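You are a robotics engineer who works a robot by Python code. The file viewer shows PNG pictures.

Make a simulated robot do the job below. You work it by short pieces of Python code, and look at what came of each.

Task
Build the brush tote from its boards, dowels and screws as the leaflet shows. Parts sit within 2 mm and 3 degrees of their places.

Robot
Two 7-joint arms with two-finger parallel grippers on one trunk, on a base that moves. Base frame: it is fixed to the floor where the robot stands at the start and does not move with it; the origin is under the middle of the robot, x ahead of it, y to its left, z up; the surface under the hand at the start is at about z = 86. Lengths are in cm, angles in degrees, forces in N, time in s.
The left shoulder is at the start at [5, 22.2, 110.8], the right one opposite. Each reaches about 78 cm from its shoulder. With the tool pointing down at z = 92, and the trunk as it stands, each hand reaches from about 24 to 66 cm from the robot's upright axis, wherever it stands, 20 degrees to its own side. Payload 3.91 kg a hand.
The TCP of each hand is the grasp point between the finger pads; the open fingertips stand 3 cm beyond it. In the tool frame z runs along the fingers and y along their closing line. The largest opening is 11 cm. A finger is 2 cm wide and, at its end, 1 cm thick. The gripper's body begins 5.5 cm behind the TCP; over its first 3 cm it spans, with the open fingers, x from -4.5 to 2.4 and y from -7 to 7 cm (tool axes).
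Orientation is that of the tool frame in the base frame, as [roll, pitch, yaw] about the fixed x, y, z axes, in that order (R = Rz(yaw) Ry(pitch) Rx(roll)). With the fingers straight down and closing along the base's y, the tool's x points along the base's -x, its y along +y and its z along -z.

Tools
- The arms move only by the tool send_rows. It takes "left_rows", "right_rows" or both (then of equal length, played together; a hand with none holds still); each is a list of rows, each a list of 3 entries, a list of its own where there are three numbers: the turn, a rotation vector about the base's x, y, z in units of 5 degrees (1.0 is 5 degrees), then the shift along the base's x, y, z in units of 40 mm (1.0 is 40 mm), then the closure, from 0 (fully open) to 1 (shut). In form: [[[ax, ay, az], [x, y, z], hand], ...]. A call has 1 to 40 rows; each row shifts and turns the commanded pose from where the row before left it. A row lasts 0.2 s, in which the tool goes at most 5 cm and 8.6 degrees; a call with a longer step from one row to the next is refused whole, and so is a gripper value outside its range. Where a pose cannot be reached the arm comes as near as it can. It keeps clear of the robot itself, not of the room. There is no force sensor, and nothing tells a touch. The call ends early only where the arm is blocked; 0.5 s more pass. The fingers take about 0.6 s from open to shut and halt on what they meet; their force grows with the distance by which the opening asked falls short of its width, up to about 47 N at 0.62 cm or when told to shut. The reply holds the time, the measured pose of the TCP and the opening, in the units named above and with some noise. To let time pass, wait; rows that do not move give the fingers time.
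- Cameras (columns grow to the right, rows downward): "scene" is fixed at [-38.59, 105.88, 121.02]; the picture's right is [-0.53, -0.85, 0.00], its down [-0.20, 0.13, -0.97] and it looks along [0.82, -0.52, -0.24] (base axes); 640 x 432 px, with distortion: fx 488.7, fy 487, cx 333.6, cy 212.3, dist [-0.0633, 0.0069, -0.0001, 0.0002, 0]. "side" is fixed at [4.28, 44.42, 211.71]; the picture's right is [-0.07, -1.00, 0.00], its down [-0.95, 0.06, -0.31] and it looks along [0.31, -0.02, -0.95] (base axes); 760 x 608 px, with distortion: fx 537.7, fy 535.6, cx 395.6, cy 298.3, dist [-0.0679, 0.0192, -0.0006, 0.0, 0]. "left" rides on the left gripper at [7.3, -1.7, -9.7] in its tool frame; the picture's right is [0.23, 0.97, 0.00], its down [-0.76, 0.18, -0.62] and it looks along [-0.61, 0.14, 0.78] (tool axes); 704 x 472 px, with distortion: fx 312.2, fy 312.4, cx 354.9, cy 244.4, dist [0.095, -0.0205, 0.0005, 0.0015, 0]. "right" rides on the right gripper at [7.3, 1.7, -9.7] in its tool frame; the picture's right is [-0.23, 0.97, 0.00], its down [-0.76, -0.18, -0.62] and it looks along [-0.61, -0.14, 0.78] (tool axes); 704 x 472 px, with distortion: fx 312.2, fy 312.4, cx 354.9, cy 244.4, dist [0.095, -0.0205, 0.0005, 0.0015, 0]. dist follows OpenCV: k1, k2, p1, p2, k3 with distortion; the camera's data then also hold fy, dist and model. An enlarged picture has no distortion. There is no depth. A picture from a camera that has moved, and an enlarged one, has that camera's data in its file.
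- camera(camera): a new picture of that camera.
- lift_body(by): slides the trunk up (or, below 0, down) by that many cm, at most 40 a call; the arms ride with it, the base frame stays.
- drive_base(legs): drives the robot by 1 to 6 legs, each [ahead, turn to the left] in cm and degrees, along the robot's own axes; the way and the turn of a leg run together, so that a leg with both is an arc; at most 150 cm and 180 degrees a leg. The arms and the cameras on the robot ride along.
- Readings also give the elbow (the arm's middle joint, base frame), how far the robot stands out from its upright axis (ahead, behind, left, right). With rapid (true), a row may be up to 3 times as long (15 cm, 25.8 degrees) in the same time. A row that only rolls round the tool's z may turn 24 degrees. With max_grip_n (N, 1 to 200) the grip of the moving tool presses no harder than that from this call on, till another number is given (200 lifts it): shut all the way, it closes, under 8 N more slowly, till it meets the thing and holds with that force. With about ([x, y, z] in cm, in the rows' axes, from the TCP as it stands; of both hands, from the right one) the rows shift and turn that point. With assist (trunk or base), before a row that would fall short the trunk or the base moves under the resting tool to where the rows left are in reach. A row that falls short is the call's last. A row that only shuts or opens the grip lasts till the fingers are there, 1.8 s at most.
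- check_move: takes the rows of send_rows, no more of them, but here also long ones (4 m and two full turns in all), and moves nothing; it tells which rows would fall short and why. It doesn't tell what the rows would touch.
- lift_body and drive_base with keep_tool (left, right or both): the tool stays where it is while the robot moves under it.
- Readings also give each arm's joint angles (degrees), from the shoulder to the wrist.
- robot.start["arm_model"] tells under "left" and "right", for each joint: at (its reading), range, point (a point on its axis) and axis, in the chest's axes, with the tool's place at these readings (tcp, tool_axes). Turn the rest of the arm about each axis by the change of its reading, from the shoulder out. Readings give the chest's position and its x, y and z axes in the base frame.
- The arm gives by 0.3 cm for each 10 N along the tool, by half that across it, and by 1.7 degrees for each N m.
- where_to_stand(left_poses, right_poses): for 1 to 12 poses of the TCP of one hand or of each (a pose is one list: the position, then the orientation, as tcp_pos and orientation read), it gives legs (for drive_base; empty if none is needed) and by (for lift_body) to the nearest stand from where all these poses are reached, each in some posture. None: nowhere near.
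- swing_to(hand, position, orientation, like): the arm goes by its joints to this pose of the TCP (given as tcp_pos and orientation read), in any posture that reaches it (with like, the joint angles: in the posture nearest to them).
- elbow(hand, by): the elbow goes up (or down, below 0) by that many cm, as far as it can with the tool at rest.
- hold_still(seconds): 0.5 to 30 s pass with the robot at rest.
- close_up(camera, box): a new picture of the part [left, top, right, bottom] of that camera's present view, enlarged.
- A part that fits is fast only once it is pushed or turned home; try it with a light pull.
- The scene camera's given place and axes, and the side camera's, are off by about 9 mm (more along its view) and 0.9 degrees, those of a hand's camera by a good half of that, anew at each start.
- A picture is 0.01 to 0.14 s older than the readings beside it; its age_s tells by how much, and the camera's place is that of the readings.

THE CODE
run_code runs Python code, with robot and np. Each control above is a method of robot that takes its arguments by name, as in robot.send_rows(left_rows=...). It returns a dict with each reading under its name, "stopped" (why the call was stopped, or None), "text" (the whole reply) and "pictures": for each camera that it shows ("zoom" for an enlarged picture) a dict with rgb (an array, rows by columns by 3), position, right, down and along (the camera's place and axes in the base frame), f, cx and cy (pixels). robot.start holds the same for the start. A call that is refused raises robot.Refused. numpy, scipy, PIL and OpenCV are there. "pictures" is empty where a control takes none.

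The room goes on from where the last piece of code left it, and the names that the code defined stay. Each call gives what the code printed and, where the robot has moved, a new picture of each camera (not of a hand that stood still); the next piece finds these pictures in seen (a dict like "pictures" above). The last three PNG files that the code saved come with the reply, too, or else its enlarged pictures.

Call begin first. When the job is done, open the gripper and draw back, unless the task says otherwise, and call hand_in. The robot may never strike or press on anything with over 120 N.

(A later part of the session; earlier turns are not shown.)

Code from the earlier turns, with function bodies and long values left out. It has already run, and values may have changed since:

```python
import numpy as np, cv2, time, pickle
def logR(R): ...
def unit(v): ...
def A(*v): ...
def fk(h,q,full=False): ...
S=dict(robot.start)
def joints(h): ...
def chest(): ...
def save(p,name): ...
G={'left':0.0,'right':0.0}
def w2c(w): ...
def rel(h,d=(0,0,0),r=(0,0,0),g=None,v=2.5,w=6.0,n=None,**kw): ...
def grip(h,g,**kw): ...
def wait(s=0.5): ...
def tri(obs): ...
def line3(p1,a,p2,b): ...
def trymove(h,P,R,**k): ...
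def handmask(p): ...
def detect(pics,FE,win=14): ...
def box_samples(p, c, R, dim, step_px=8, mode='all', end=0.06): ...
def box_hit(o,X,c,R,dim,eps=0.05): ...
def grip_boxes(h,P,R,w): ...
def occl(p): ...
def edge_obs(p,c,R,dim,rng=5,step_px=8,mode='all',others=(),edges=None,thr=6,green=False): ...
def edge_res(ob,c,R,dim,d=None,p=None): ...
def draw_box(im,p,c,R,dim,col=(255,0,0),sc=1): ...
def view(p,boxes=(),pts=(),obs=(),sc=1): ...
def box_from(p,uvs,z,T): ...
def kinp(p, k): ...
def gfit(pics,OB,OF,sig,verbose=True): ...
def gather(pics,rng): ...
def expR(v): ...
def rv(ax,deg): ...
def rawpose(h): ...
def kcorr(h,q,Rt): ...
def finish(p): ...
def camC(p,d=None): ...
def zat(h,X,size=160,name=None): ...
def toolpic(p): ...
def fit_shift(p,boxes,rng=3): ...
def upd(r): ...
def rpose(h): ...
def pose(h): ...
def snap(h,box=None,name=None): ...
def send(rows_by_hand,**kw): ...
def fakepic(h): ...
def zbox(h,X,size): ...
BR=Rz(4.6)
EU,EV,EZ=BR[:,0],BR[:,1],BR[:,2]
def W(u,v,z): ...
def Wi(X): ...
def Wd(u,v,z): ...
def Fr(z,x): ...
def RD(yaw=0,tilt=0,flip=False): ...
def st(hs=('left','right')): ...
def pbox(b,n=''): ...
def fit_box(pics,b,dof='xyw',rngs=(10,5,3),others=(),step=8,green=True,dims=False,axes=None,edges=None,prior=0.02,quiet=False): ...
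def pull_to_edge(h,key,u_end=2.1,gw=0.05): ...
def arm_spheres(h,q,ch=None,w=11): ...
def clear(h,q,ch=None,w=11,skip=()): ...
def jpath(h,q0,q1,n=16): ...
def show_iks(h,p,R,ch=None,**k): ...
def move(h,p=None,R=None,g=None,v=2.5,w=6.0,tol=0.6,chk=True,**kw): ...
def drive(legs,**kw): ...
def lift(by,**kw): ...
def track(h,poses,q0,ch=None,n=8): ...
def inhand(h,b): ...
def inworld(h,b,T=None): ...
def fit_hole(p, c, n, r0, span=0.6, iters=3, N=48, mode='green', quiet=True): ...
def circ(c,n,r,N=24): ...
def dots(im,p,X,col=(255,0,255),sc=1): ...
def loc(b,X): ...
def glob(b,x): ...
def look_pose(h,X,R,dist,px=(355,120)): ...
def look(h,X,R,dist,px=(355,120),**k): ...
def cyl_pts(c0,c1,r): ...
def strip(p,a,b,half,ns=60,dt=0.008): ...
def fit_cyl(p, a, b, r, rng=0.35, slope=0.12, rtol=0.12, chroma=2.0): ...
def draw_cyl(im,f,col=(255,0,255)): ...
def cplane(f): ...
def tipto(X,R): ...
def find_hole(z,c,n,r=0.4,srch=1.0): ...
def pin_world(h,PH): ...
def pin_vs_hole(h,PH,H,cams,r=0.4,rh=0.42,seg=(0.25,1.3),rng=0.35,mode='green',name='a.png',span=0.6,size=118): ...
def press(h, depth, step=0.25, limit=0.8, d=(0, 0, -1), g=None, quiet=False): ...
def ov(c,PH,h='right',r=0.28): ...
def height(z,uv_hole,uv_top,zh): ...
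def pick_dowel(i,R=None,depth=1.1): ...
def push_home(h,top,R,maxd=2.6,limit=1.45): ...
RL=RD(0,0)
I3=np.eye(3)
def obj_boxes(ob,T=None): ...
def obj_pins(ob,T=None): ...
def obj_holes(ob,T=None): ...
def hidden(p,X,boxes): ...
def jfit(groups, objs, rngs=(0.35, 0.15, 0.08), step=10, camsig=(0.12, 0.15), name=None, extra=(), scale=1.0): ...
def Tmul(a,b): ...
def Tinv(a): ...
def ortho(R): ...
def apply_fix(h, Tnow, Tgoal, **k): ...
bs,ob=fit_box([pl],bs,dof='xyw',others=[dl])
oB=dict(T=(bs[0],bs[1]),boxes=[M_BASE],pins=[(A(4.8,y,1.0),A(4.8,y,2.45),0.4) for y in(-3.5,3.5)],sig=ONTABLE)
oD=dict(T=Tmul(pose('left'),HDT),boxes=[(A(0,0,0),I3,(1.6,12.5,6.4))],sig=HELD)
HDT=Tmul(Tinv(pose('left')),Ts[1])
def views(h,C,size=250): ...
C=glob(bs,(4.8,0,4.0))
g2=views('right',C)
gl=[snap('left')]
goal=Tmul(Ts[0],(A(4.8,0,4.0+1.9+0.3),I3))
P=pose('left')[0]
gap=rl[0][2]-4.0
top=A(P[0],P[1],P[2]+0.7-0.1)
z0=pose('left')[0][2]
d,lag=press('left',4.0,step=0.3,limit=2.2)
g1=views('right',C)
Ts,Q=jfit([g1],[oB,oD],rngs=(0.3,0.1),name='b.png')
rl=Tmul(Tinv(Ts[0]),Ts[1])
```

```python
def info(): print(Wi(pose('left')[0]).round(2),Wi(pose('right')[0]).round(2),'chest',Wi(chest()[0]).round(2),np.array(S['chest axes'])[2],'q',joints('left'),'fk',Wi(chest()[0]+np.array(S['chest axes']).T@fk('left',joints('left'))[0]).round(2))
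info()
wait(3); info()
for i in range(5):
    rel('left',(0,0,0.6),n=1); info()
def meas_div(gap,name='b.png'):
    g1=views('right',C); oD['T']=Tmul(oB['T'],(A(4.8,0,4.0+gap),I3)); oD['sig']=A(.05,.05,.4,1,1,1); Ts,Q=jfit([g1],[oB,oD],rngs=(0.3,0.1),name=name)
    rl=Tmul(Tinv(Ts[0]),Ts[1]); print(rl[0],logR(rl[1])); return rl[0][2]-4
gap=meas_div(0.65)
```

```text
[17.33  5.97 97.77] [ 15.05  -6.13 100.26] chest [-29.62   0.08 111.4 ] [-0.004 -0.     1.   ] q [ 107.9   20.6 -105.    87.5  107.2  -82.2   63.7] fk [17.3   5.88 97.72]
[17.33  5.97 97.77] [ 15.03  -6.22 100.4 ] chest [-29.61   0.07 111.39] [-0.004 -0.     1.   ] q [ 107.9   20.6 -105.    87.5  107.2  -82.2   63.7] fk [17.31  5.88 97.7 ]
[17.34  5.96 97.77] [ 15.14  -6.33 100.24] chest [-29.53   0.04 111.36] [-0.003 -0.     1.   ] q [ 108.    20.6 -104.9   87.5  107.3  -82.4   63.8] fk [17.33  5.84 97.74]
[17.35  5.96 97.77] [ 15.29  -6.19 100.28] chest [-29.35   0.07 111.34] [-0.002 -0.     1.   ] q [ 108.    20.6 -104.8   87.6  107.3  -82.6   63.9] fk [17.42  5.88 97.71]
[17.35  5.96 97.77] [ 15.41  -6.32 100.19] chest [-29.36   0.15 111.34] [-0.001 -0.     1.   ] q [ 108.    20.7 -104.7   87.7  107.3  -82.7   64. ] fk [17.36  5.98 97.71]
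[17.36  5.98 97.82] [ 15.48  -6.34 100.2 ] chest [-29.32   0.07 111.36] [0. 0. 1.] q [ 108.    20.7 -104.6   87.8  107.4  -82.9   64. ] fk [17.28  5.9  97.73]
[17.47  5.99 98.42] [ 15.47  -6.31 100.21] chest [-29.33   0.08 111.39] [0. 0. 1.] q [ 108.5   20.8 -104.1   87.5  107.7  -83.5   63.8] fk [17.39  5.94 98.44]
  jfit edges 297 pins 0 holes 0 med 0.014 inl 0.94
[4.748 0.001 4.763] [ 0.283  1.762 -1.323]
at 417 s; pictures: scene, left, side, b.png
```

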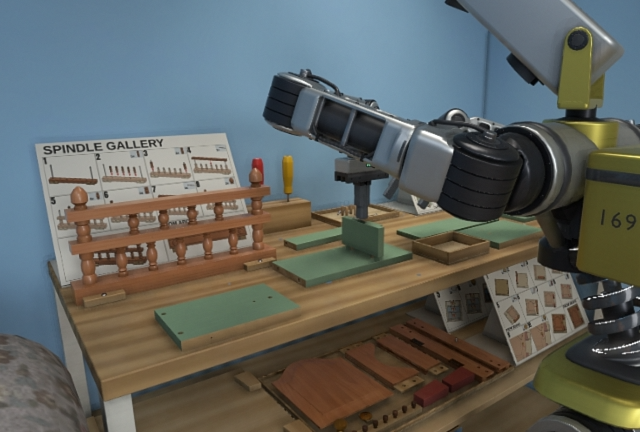

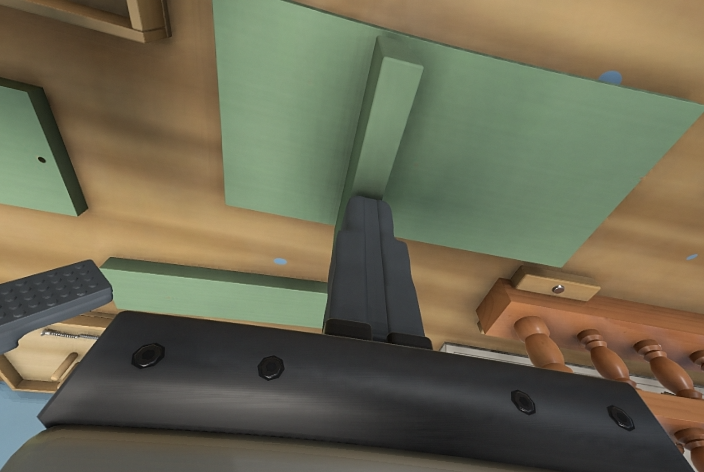

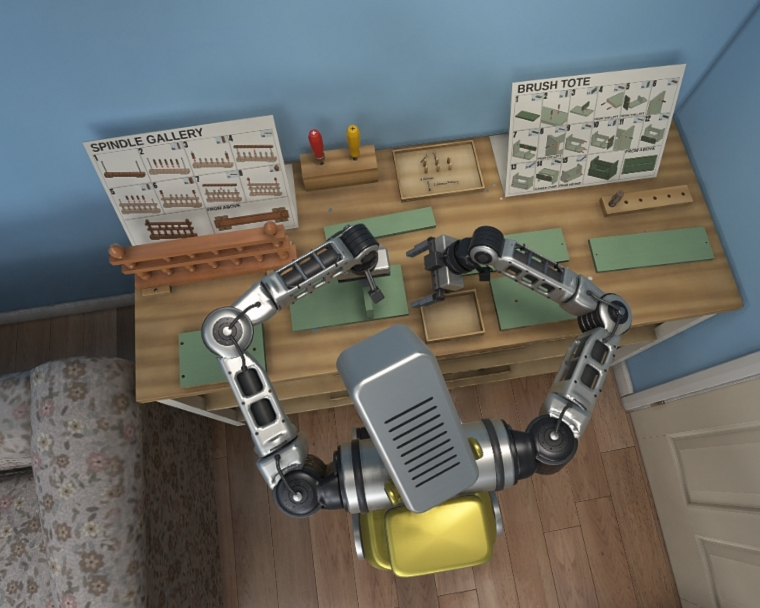

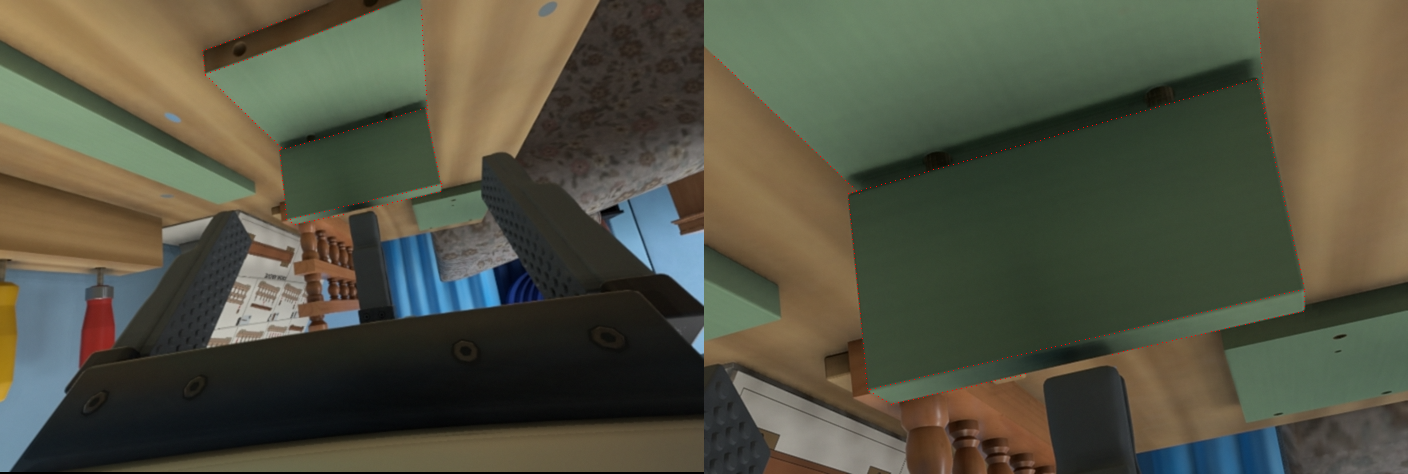

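```python
def div_press(y,gap,limit,maxd=3.6):
    top=oB['T'][0]+oB['T'][1]@A(4.8,y,7.2+gap); top[2]=97.77-3-0.76+gap; top[:2]+=(Pc-(oB['T'][0]+oB['T'][1]@A(4.8,0,0)))[:2]
    move('left',tipto(top+A(0,0,0.7),RL),RL,v=1.5); move('left',tipto(top+A(0,0,0.25),RL),RL,v=0.5); z0=pose('left')[0][2]
    d,lag=press('left',maxd,step=0.3,limit=limit); print('went',z0-pose('left')[0][2]-0.25,'R',logR(pose('left')[1]@RL.T).round(1))
    rel('left',(0,0,lag+0.8),v=0.8)
Pc=W(17.4,5.97,0)
div_press(5.0,gap,1.9); gap=meas_div(gap-0.1,'a.png')
div_press(-5.0,gap+0.1,1.9); gap=meas_div(gap-0.15,'b.png')
```

```text
press (sent,lag): [(0.3, 0.33), (0.6, 0.62), (0.9, 0.92), (1.2, 1.22), (1.5, 1.5), (1.8, 1.79), (2.1, 1.95)] side [ 0.07 -0.02  0.  ]
went -0.10003810092655385 R [-0.2 -0.3 -0. ]
  jfit edges 319 pins 0 holes 0 med 0.011 inl 0.94
[4.747 0.018 4.739] [ 0.007  1.742 -1.411]
press (sent,lag): [(0.3, -0.01), (0.6, 0.29), (0.9, 0.57), (1.2, 0.85), (1.5, 1.27), (1.8, 1.55), (2.1, 1.83), (2.4, 2.12)] side [-0.19  0.16  0.  ]
went 0.02978542199957701 R [ 0.1 -0.6 -0.5]
  jfit edges 306 pins 0 holes 0 med 0.012 inl 0.94
[ 4.754 -0.016  4.696] [ 0.6    1.699 -1.244]
at 431 s; pictures: scene, left, side, a.png, b.png
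```

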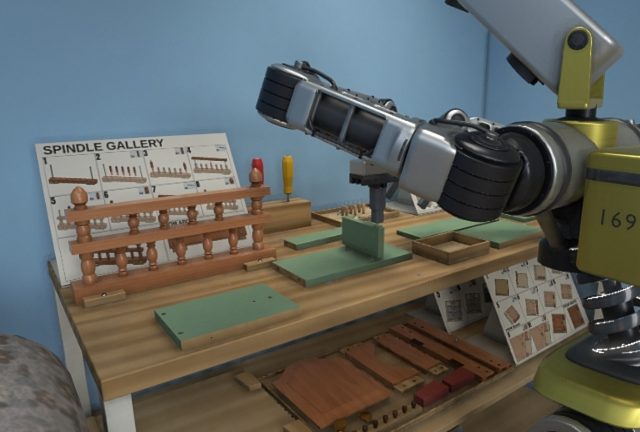

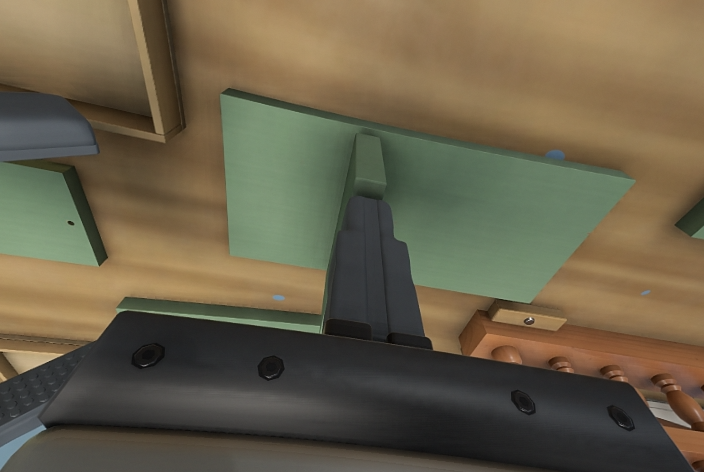

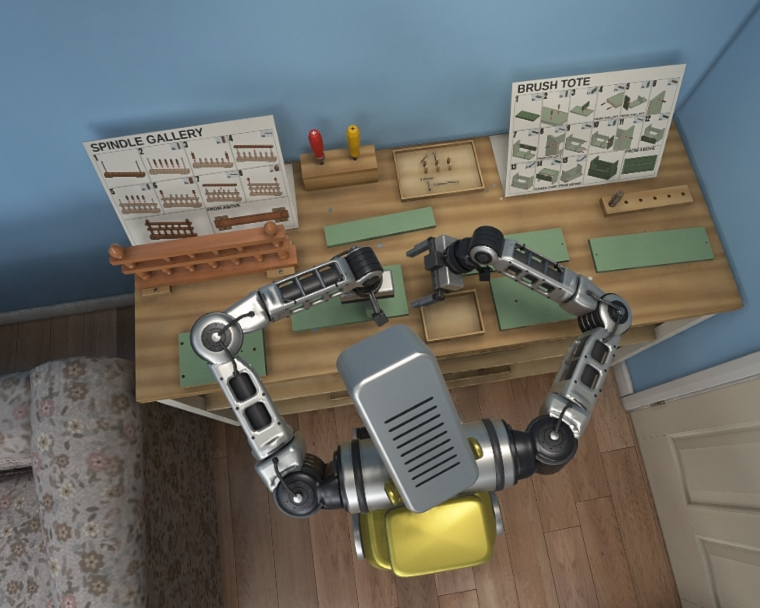

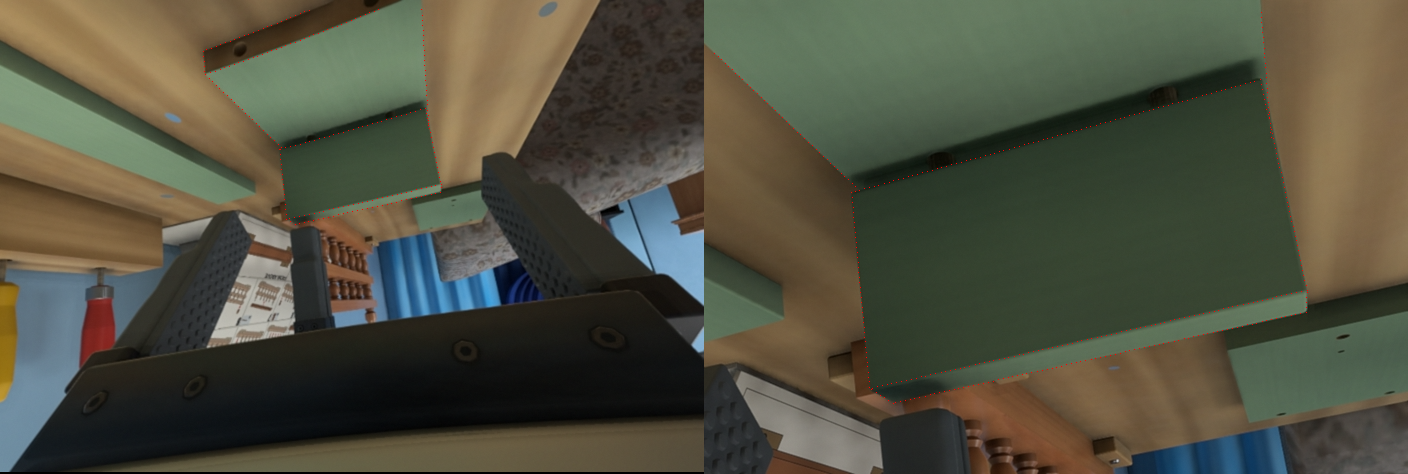

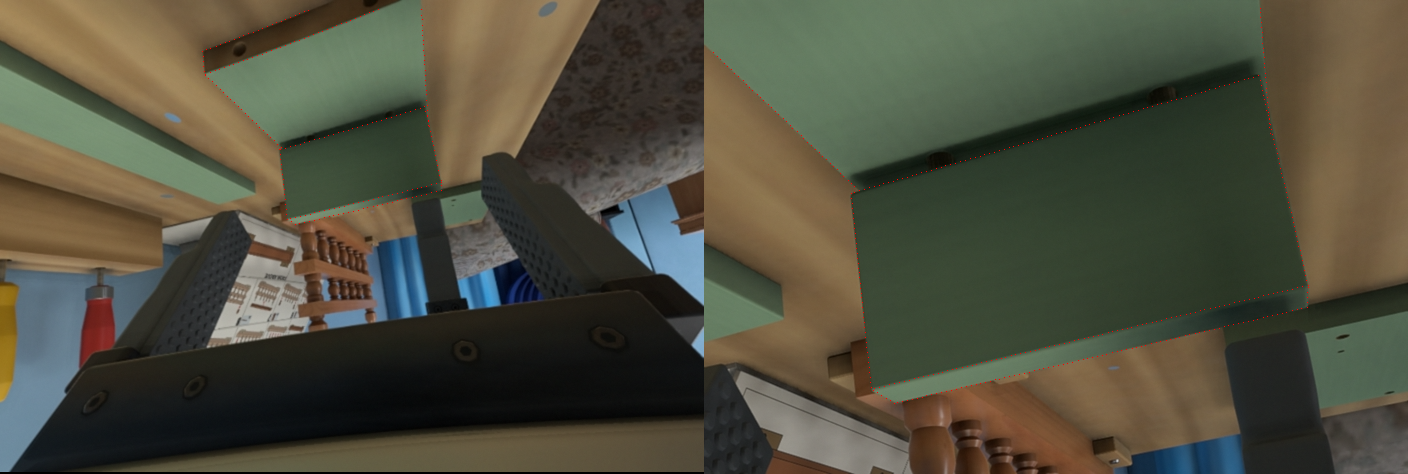

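```python
def press2(h,limit,maxd,first=0,step=0.15,d=(0,0,-1)):
    d=unit(d); P0_=pose(h)[0]; done=0; log=[]
    if first: r=rel(h,d*first,v=0.4); done=first
    while True:
        dp=pose(h)[0]-P0_; lag=done-dp@d; log.append((round(float(dp@d),2),round(float(lag),2)))
        if lag>limit or done>=maxd: break
        s=min(step,limit+0.05-lag); r=rel(h,d*s,n=1); done+=s
        if r['stopped']: print(r['text']); lag=0; break
    print('(went,lag):',log); return done,lag
top=A(Pc[0],Pc[1],97.77-3-0.76+gap)
move('left',tipto(top+A(0,0,0.7),RL),RL,v=1.5); move('left',tipto(top+A(0,0,0.25),RL),RL,v=0.5)
d,lag=press2('left',2.95,4.5,first=2.0)
rel('left',(0,0,lag+0.8),v=0.8); gap=meas_div(0.35,'a.png')
```

```text
(went,lag): [(0.18, 1.82), (0.18, 1.97), (0.18, 2.12), (0.19, 2.26), (0.19, 2.41), (0.19, 2.56), (0.19, 2.71), (0.22, 2.83), (0.26, 2.94), (0.26, 3.0)]
  jfit edges 272 pins 0 holes 0 med 0.009 inl 0.94
[ 4.792 -0.003  4.608] [ 0.142  1.258 -1.061]
at 439 s; pictures: scene, left, side, a.png
```

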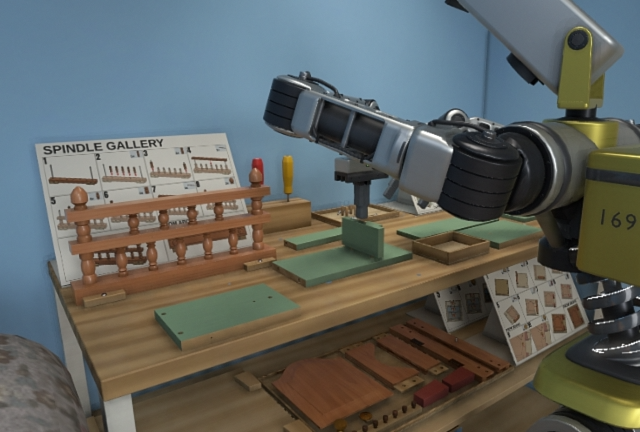

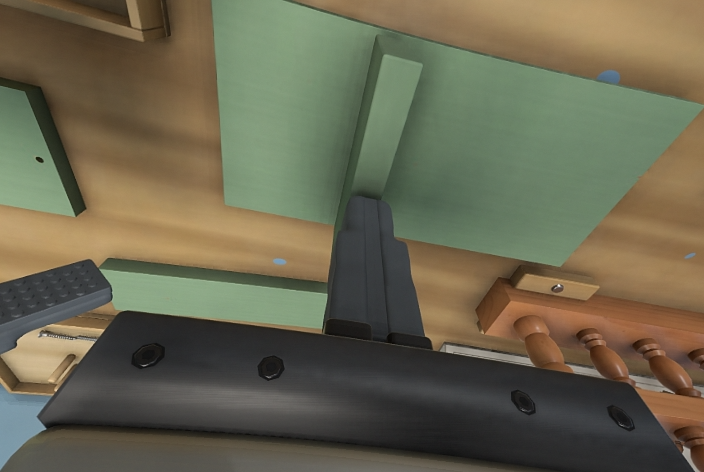

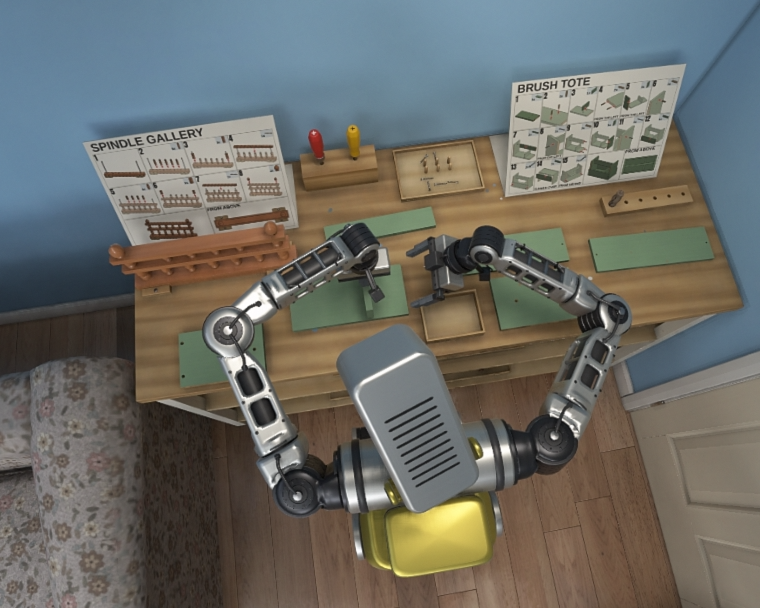

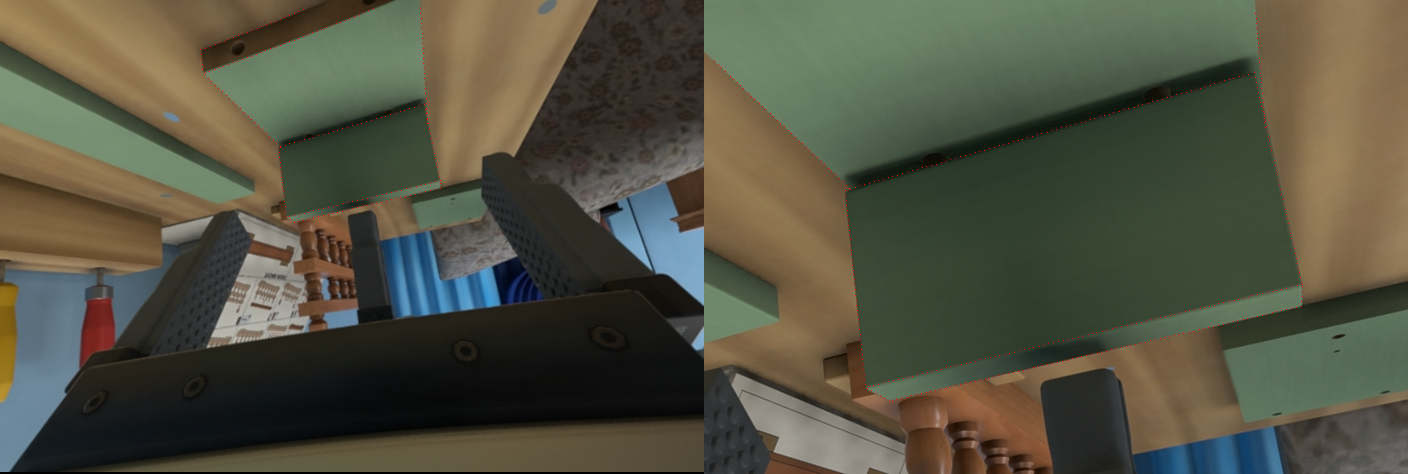

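```python
def rows_from(ds,g,rs=None):
    return [[(np.zeros(3) if rs is None else np.array(rs[i])/5).tolist(),(np.array(d,float)/4).tolist(),float(g)] for i,d in enumerate(ds)]
top=A(Pc[0],Pc[1],97.77-3-0.76+gap)
move('left',tipto(top+A(0,0,0.25),RL),RL,v=0.5); z0=pose('left')[0][2]; pr0=pose('right')[0]
comp=EU*0.18-EV*0.05; dn=-EZ
rel('left',dn*0.3,n=1); sent=0.3; side=np.zeros(3)
for target in (1.2,1.6,2.0,2.3,2.6):
    for k in range(3):
        lag=sent-(z0-pose('left')[0][2]); s=max(0,target-lag); s2=comp*target-side
        rel('left',dn*s+s2,v=0.3); sent+=s; side+=s2
        a,b=0.22,0.1; wig=[EU*a,-EU*a,-EU*a,EU*a,EV*b,-EV*b,-EV*b,EV*b]
        send({'left':rows_from([w/2 for w in wig for _ in range(2)],1.0)})
        went=z0-pose('left')[0][2]; print(target,'went %.2f lag %.2f'%(went,sent-went),'right shift',(BR.T@(pose('right')[0]-pr0)).round(2),np.array(S['chest axes'])[2]*1000)
        if sent-went>target-0.04: break
lag=sent-went; rel('left',EZ*lag-side,v=0.6); rel('left',EZ*0.8,v=0.8); gap=meas_div(max(0,gap-(went-0.25)),'a.png')
```

```text
1.2 went 0.16 lag 1.15 right shift [-0.12  0.03  0.05] [  -1.7    0.  1000. ]
1.2 went 0.16 lag 1.20 right shift [-0.13  0.01  0.05] [  -1.9   -0.1 1000. ]
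1.6 went 0.17 lag 1.59 right shift [-0.19  0.03  0.09] [  -2.7    0.  1000. ]
2.0 went 0.17 lag 2.00 right shift [-0.2   0.07  0.11] [  -3.4   -0.1 1000. ]
2.3 went 0.22 lag 2.25 right shift [-0.25  0.08  0.14] [  -4.1    0.  1000. ]
2.3 went 0.22 lag 2.30 right shift [-0.23  0.07  0.14] [  -3.9    0.  1000. ]
2.6 went 0.23 lag 2.59 right shift [-0.27  0.08  0.16] [  -4.5    0.  1000. ]
  jfit edges 277 pins 0 holes 0 med 0.010 inl 0.96
[ 4.939 -0.001  4.585] [ 0.151  1.624 -1.073]
at 470 s; pictures: scene, side, a.png
```

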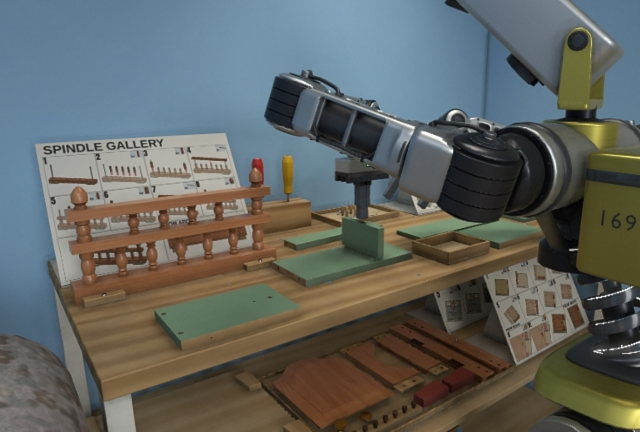

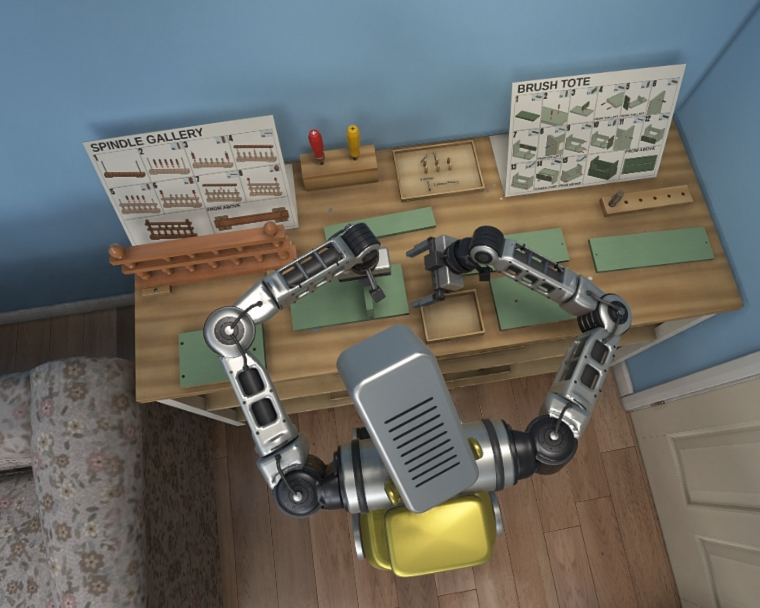

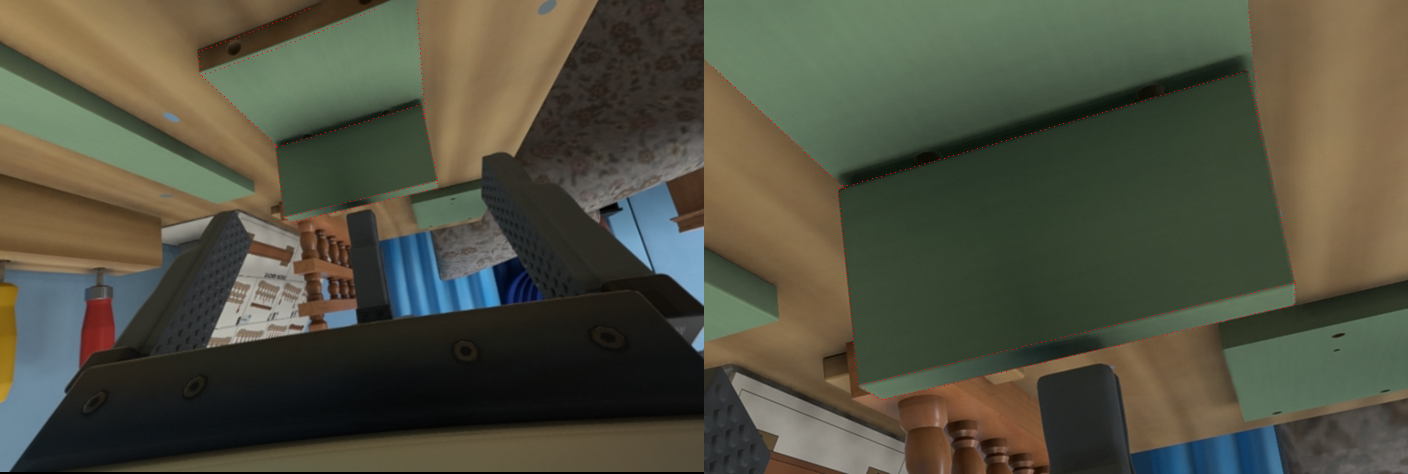

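```python
RK=RD(-90,0)
top=A(Pc[0],Pc[1],97.77-3-0.76+gap)+EU*0.1
move('left',tipto(top+A(0,0,2),RL),RL,v=1.5)
move('left',tipto(top+A(0,0,2),RK),RK,g=w2c(9.0),w=10); wait()
g1=views('right',C); gl=[snap('left')]; oD['T']=Tmul(oB['T'],(A(4.8,0,4.0+gap),I3)); oD['sig']=A(.1,.1,.4,1,1,1); Ts,Q=jfit([g1,gl],[oB,oD],rngs=(0.3,0.1),name='a.png')
rl=Tmul(Tinv(Ts[0]),Ts[1]); print(rl[0],logR(rl[1]))
# divider top in the left camera's own frame
def in_cam_frame(T,Qp,p):
    dR=p['R']@Qp['R'].T; return (p['o']+dR@(T[0]-Qp['o']),dR@T[1])
Td=in_cam_frame(Ts[1],Q[1][0],gl[0]); top=Td[0]+A(0,0,3.2); print(Wi(top),Wi(pose('left')[0]))
oB['T']=Ts[0]
```

```text
jfit edges 413 pins 0 holes 0 med 0.011 inl 0.94
[ 4.75  -0.006  4.554] [-0.276  1.365 -0.124]
[17.455  5.755 94.478] [17.347  5.89  99.426]
at 474 s; pictures: scene, left, side, a.png
```

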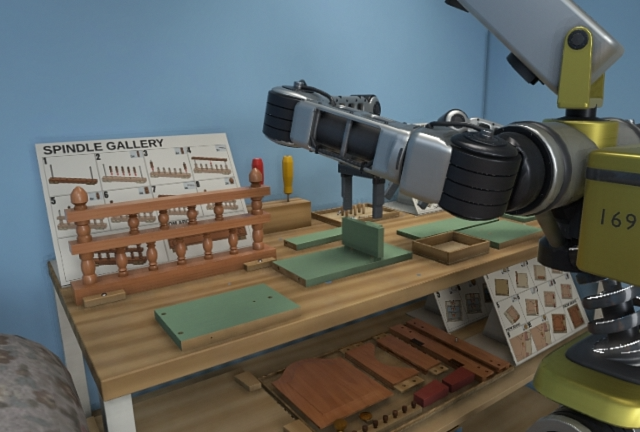

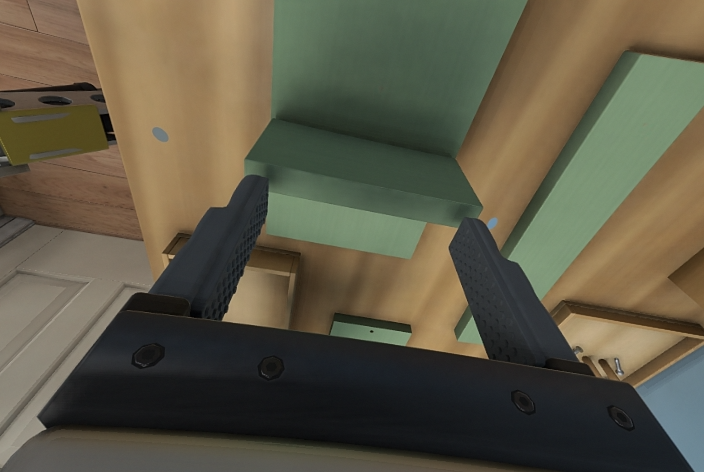

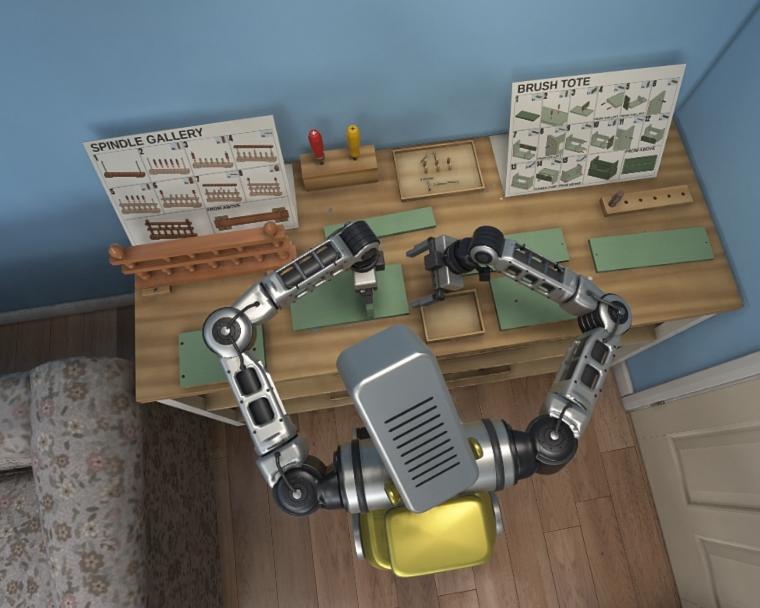

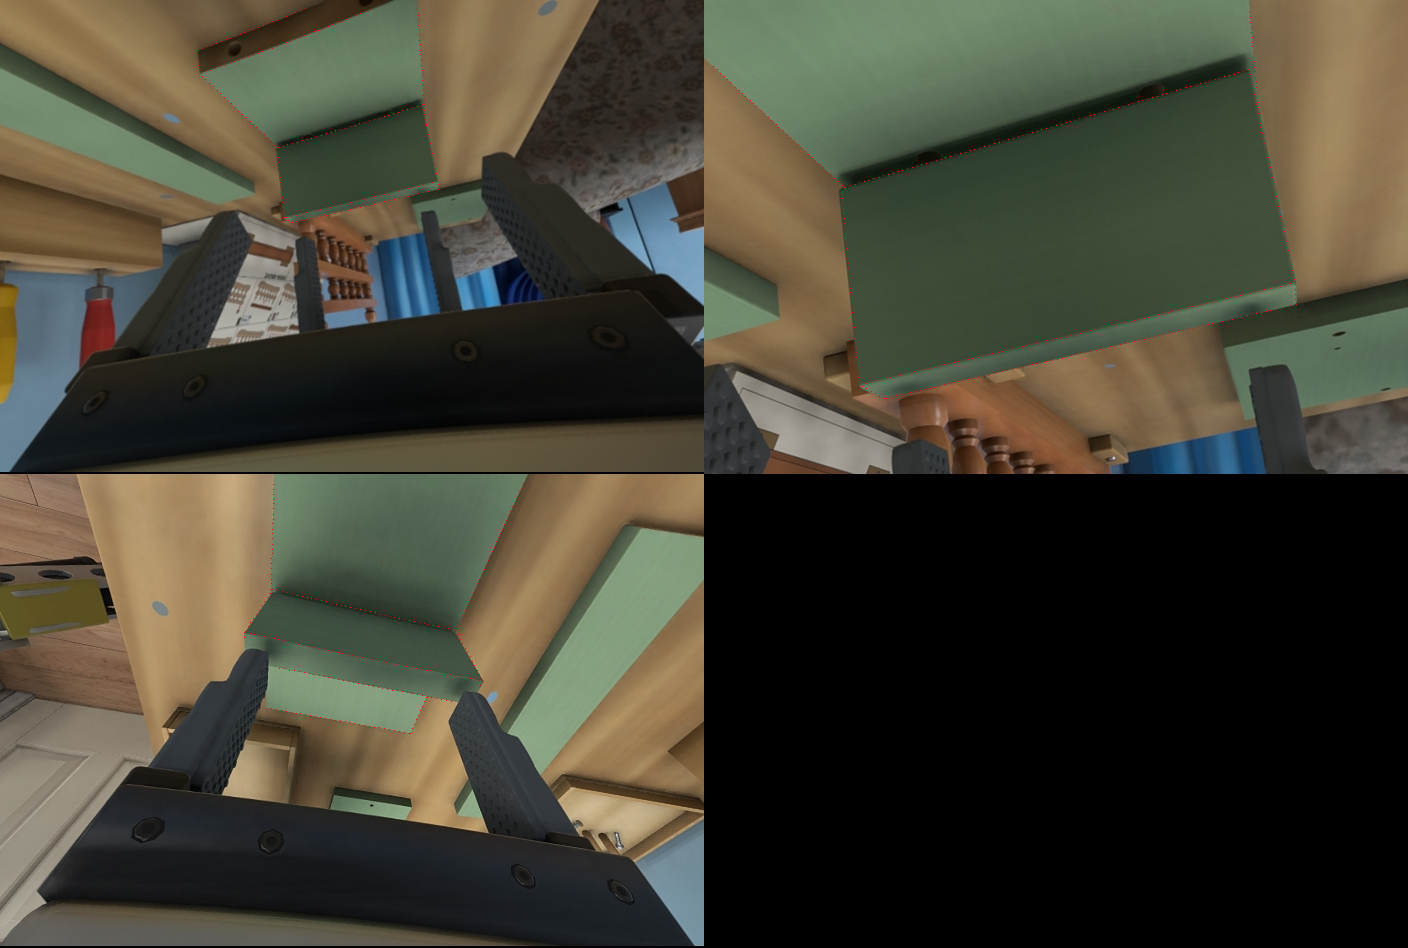

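```python
def rock_press(h,axis,target,cycles,amp=5,comp=None,stop=0.015,n=3,maxwent=9,log=True):
    # call with the fingertips just touching; holds the lag at target and rocks the wrist
    comp=(EU*0.11-EV*0.03) if comp is None else comp; z0=pose(h)[0][2]; R0=pose(h)[1]; sent=0; side=np.zeros(3); went=0; last=[]; ax=unit(axis)
    for k in range(cycles):
        while True:
            lag=sent-went; s=min(0.6,target-lag)
            if s<0.04: break
            s2=comp*(lag+s)-side; r=rel(h,-EZ*s+s2,v=0.3); sent+=s; side+=s2; went=z0-pose(h)[0][2]
            if r['stopped']: return None
        tl=[]
        for sg in(1,-2,1):
            m=n*abs(sg); r=send({h:rows_from([np.zeros(3)]*m,G[h],[ax*amp*sg/m]*m)})
            if r['stopped']: print(r['text']); return None
            tl.append(round(float(logR(pose(h)[1]@R0.T)@ax),1))
        went=z0-pose(h)[0][2]; last.append(went)
        if log: print('  cycle',k,'went %.2f lag %.2f'%(went,sent-went),'tilts',tl)
        if went>maxwent or (len(last)>3 and last[-1]-last[-4]<stop): break
    rel(h,EZ*(sent-went)-side,v=0.6); return went
move('left',tipto(top+A(0,0,0.25),RK),RK,v=0.5)
w=rock_press('left',EV,2.3,5,amp=5)
rel('left',EZ*1.0,v=0.8); gap=meas_div(max(0,0.55-(w-0.25)),'a.png')
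```

```text
cycle 0 went 0.64 lag 2.06 tilts [0.3, -1.8, -0.3]
  cycle 1 went 0.68 lag 2.26 tilts [0.4, -2.1, -0.4]
  cycle 2 went 0.73 lag 2.25 tilts [0.5, -2.3, -0.5]
  cycle 3 went 0.88 lag 2.15 tilts [0.4, -2.2, -0.5]
  cycle 4 went 0.95 lag 2.23 tilts [0.3, -2.0, -0.4]
  jfit edges 346 pins 0 holes 0 med 0.011 inl 0.93
[ 4.826 -0.017  4.073] [ 0.139  1.449 -0.756]
at 500 s; pictures: scene, left, side, a.png
```

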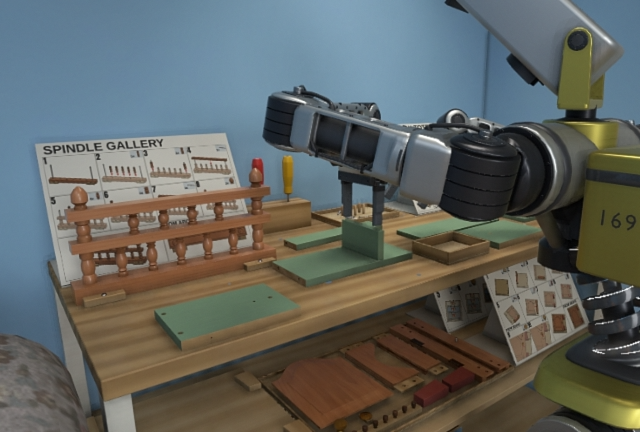

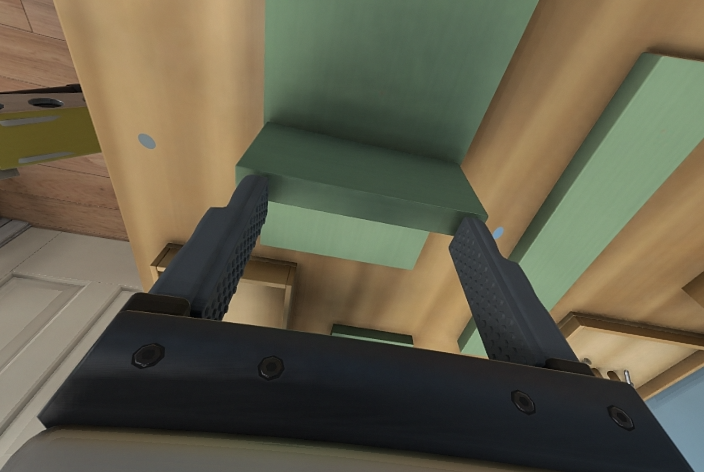

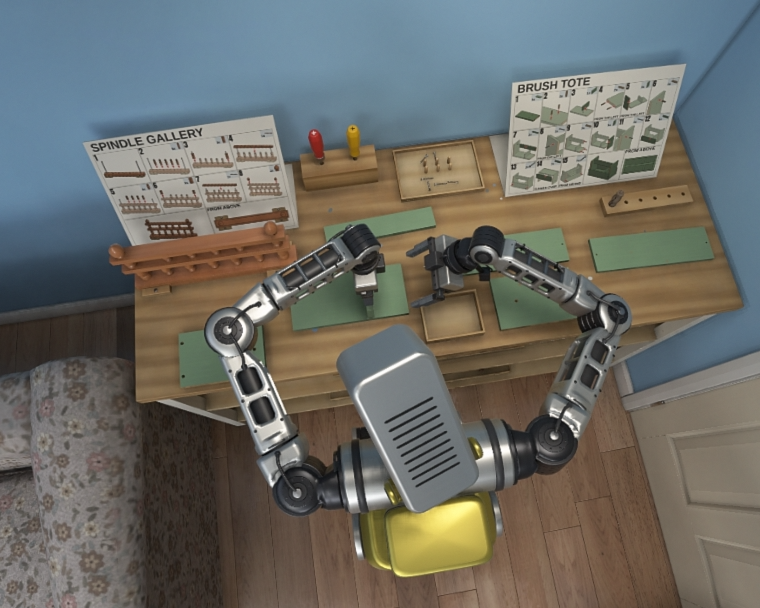

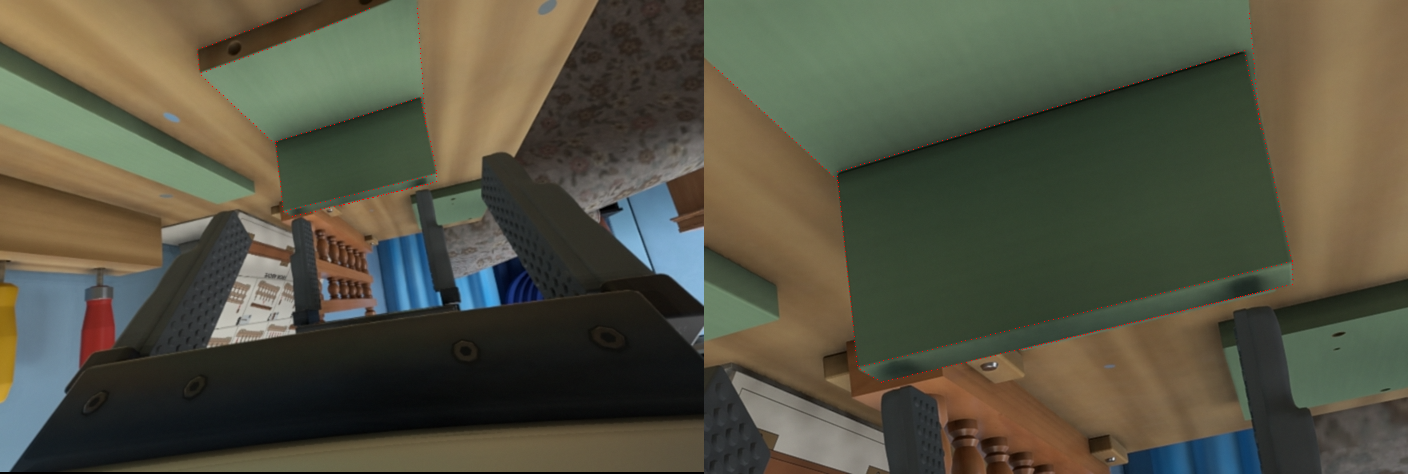

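```python
rel('left',-EZ*0.85,v=0.5)
w=rock_press('left',EV,2.4,4,amp=4.5)
rel('left',EZ*2.0,v=0.8); gap=meas_div(0,'a.png')
zat('right',oB['T'][0]+oB['T'][1]@A(5.6,-3,0.8),118,'b.png');
```

```text
cycle 0 went -0.00 lag 2.35 tilts [0.4, -1.0, -0.1]
  cycle 1 went -0.05 lag 2.45 tilts [0.3, -1.2, 0.0]
  cycle 2 went 0.00 lag 2.40 tilts [0.2, -1.2, 0.1]
  cycle 3 went 0.03 lag 2.37 tilts [0.2, -1.5, 0.0]
  jfit edges 345 pins 0 holes 0 med 0.009 inl 0.94
[ 4.797 -0.025  4.044] [ 0.126  1.468 -0.577]
at 519 s; pictures: scene, left, side, a.png, b.png
```

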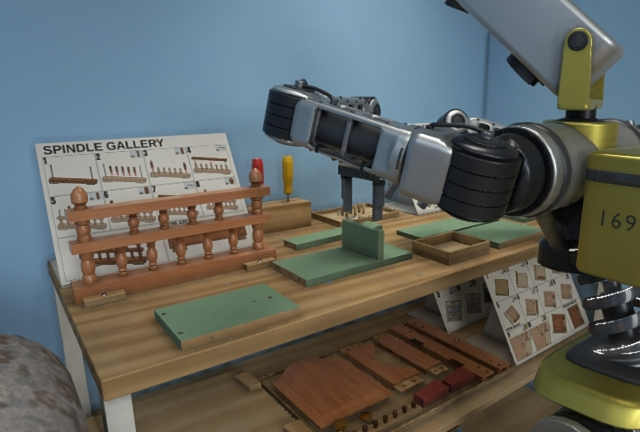

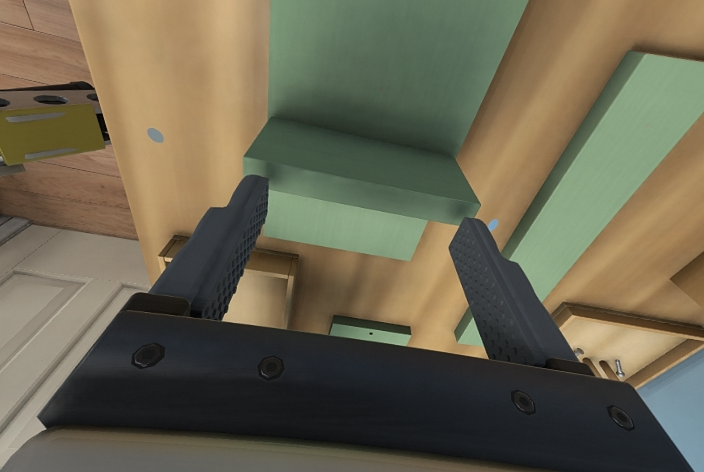

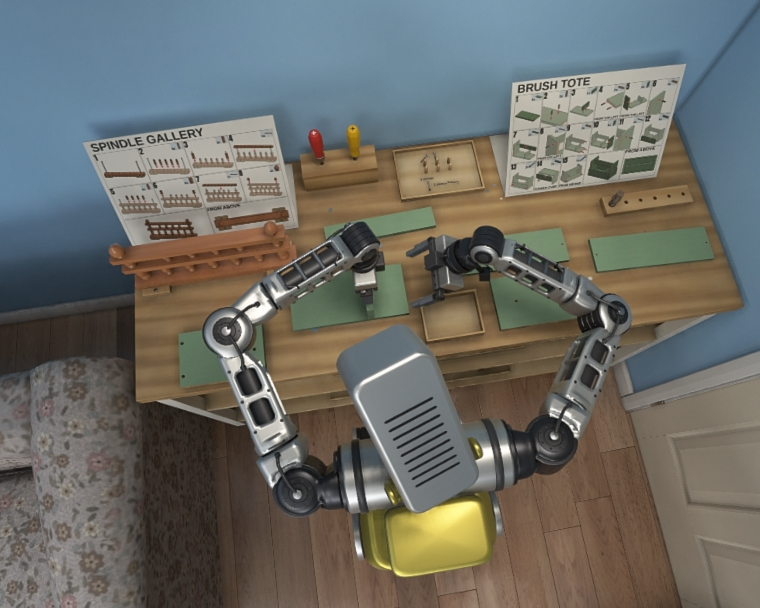

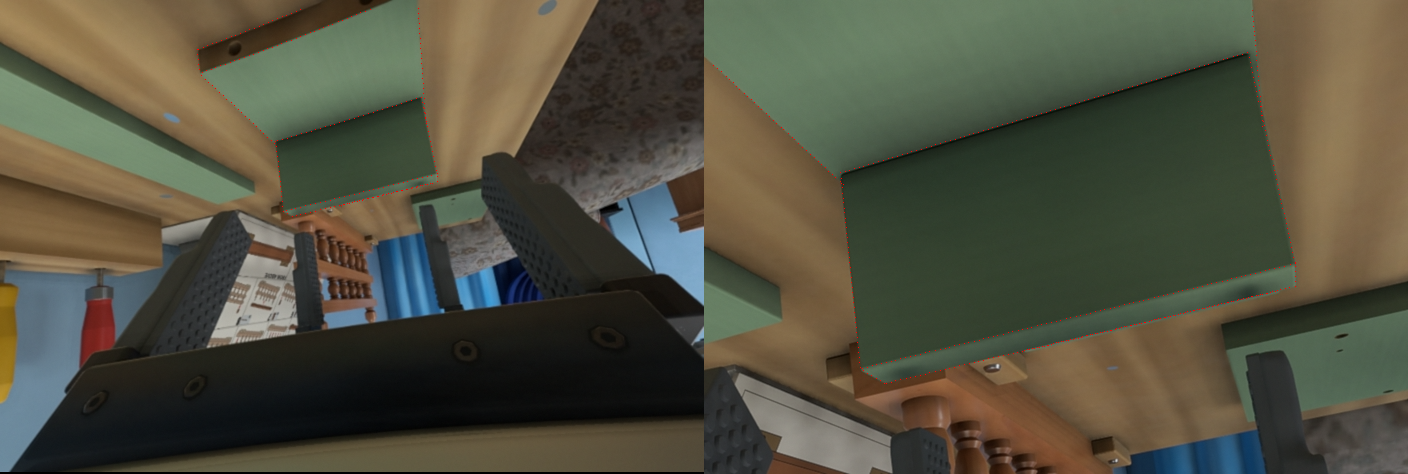

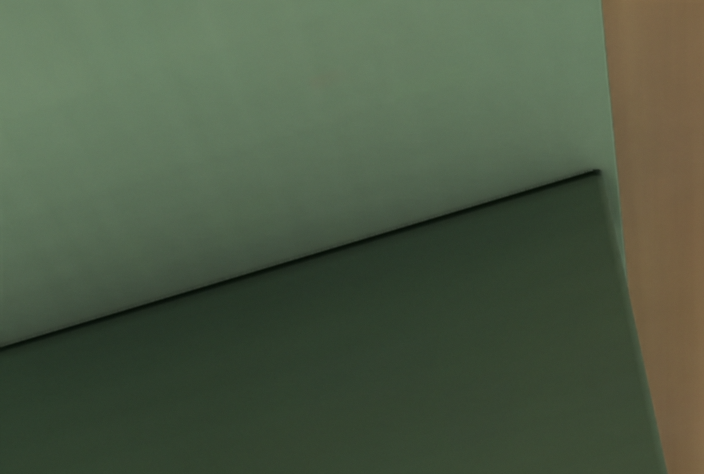

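```python
move('right',W(14,-24,106),RD(60,15),v=3,w=8)
move('left',W(14,8,104),RD(-30,0),g=0,v=3,w=8)
Cj=oB['T'][0]+oB['T'][1]@A(4.8,-6.2,3)
p=look('left',Cj,RD(-5,40),21,px=(355,150)); st('left'); z=zat('left',Cj,200)
oD['T']=Tmul(oB['T'],(A(4.8,0,4.0),I3)); oD['sig']=A(.1,.1,.2,1,1,1); Ts,Q=jfit([[p,z]],[oB,oD],rngs=(0.3,0.1),name='a.png')
rl=Tmul(Tinv(Ts[0]),Ts[1]); print(rl[0],logR(rl[1])); save(z,'b.png')
```

```text
left uvz [ 5.32  6.87 97.44] z [ 0.637 -0.059 -0.769] x [-0.766  0.067 -0.64 ] w 11.01 q [ 117.   26. -109.  143.   62.  -82.  116.] elb [  1.  34. 123.]
  jfit edges 314 pins 0 holes 0 med 0.013 inl 0.98
[ 4.837 -0.016  3.952] [ 0.238 -0.093 -0.058]
at 526 s; pictures: scene, right, left, side, a.png, b.png
```

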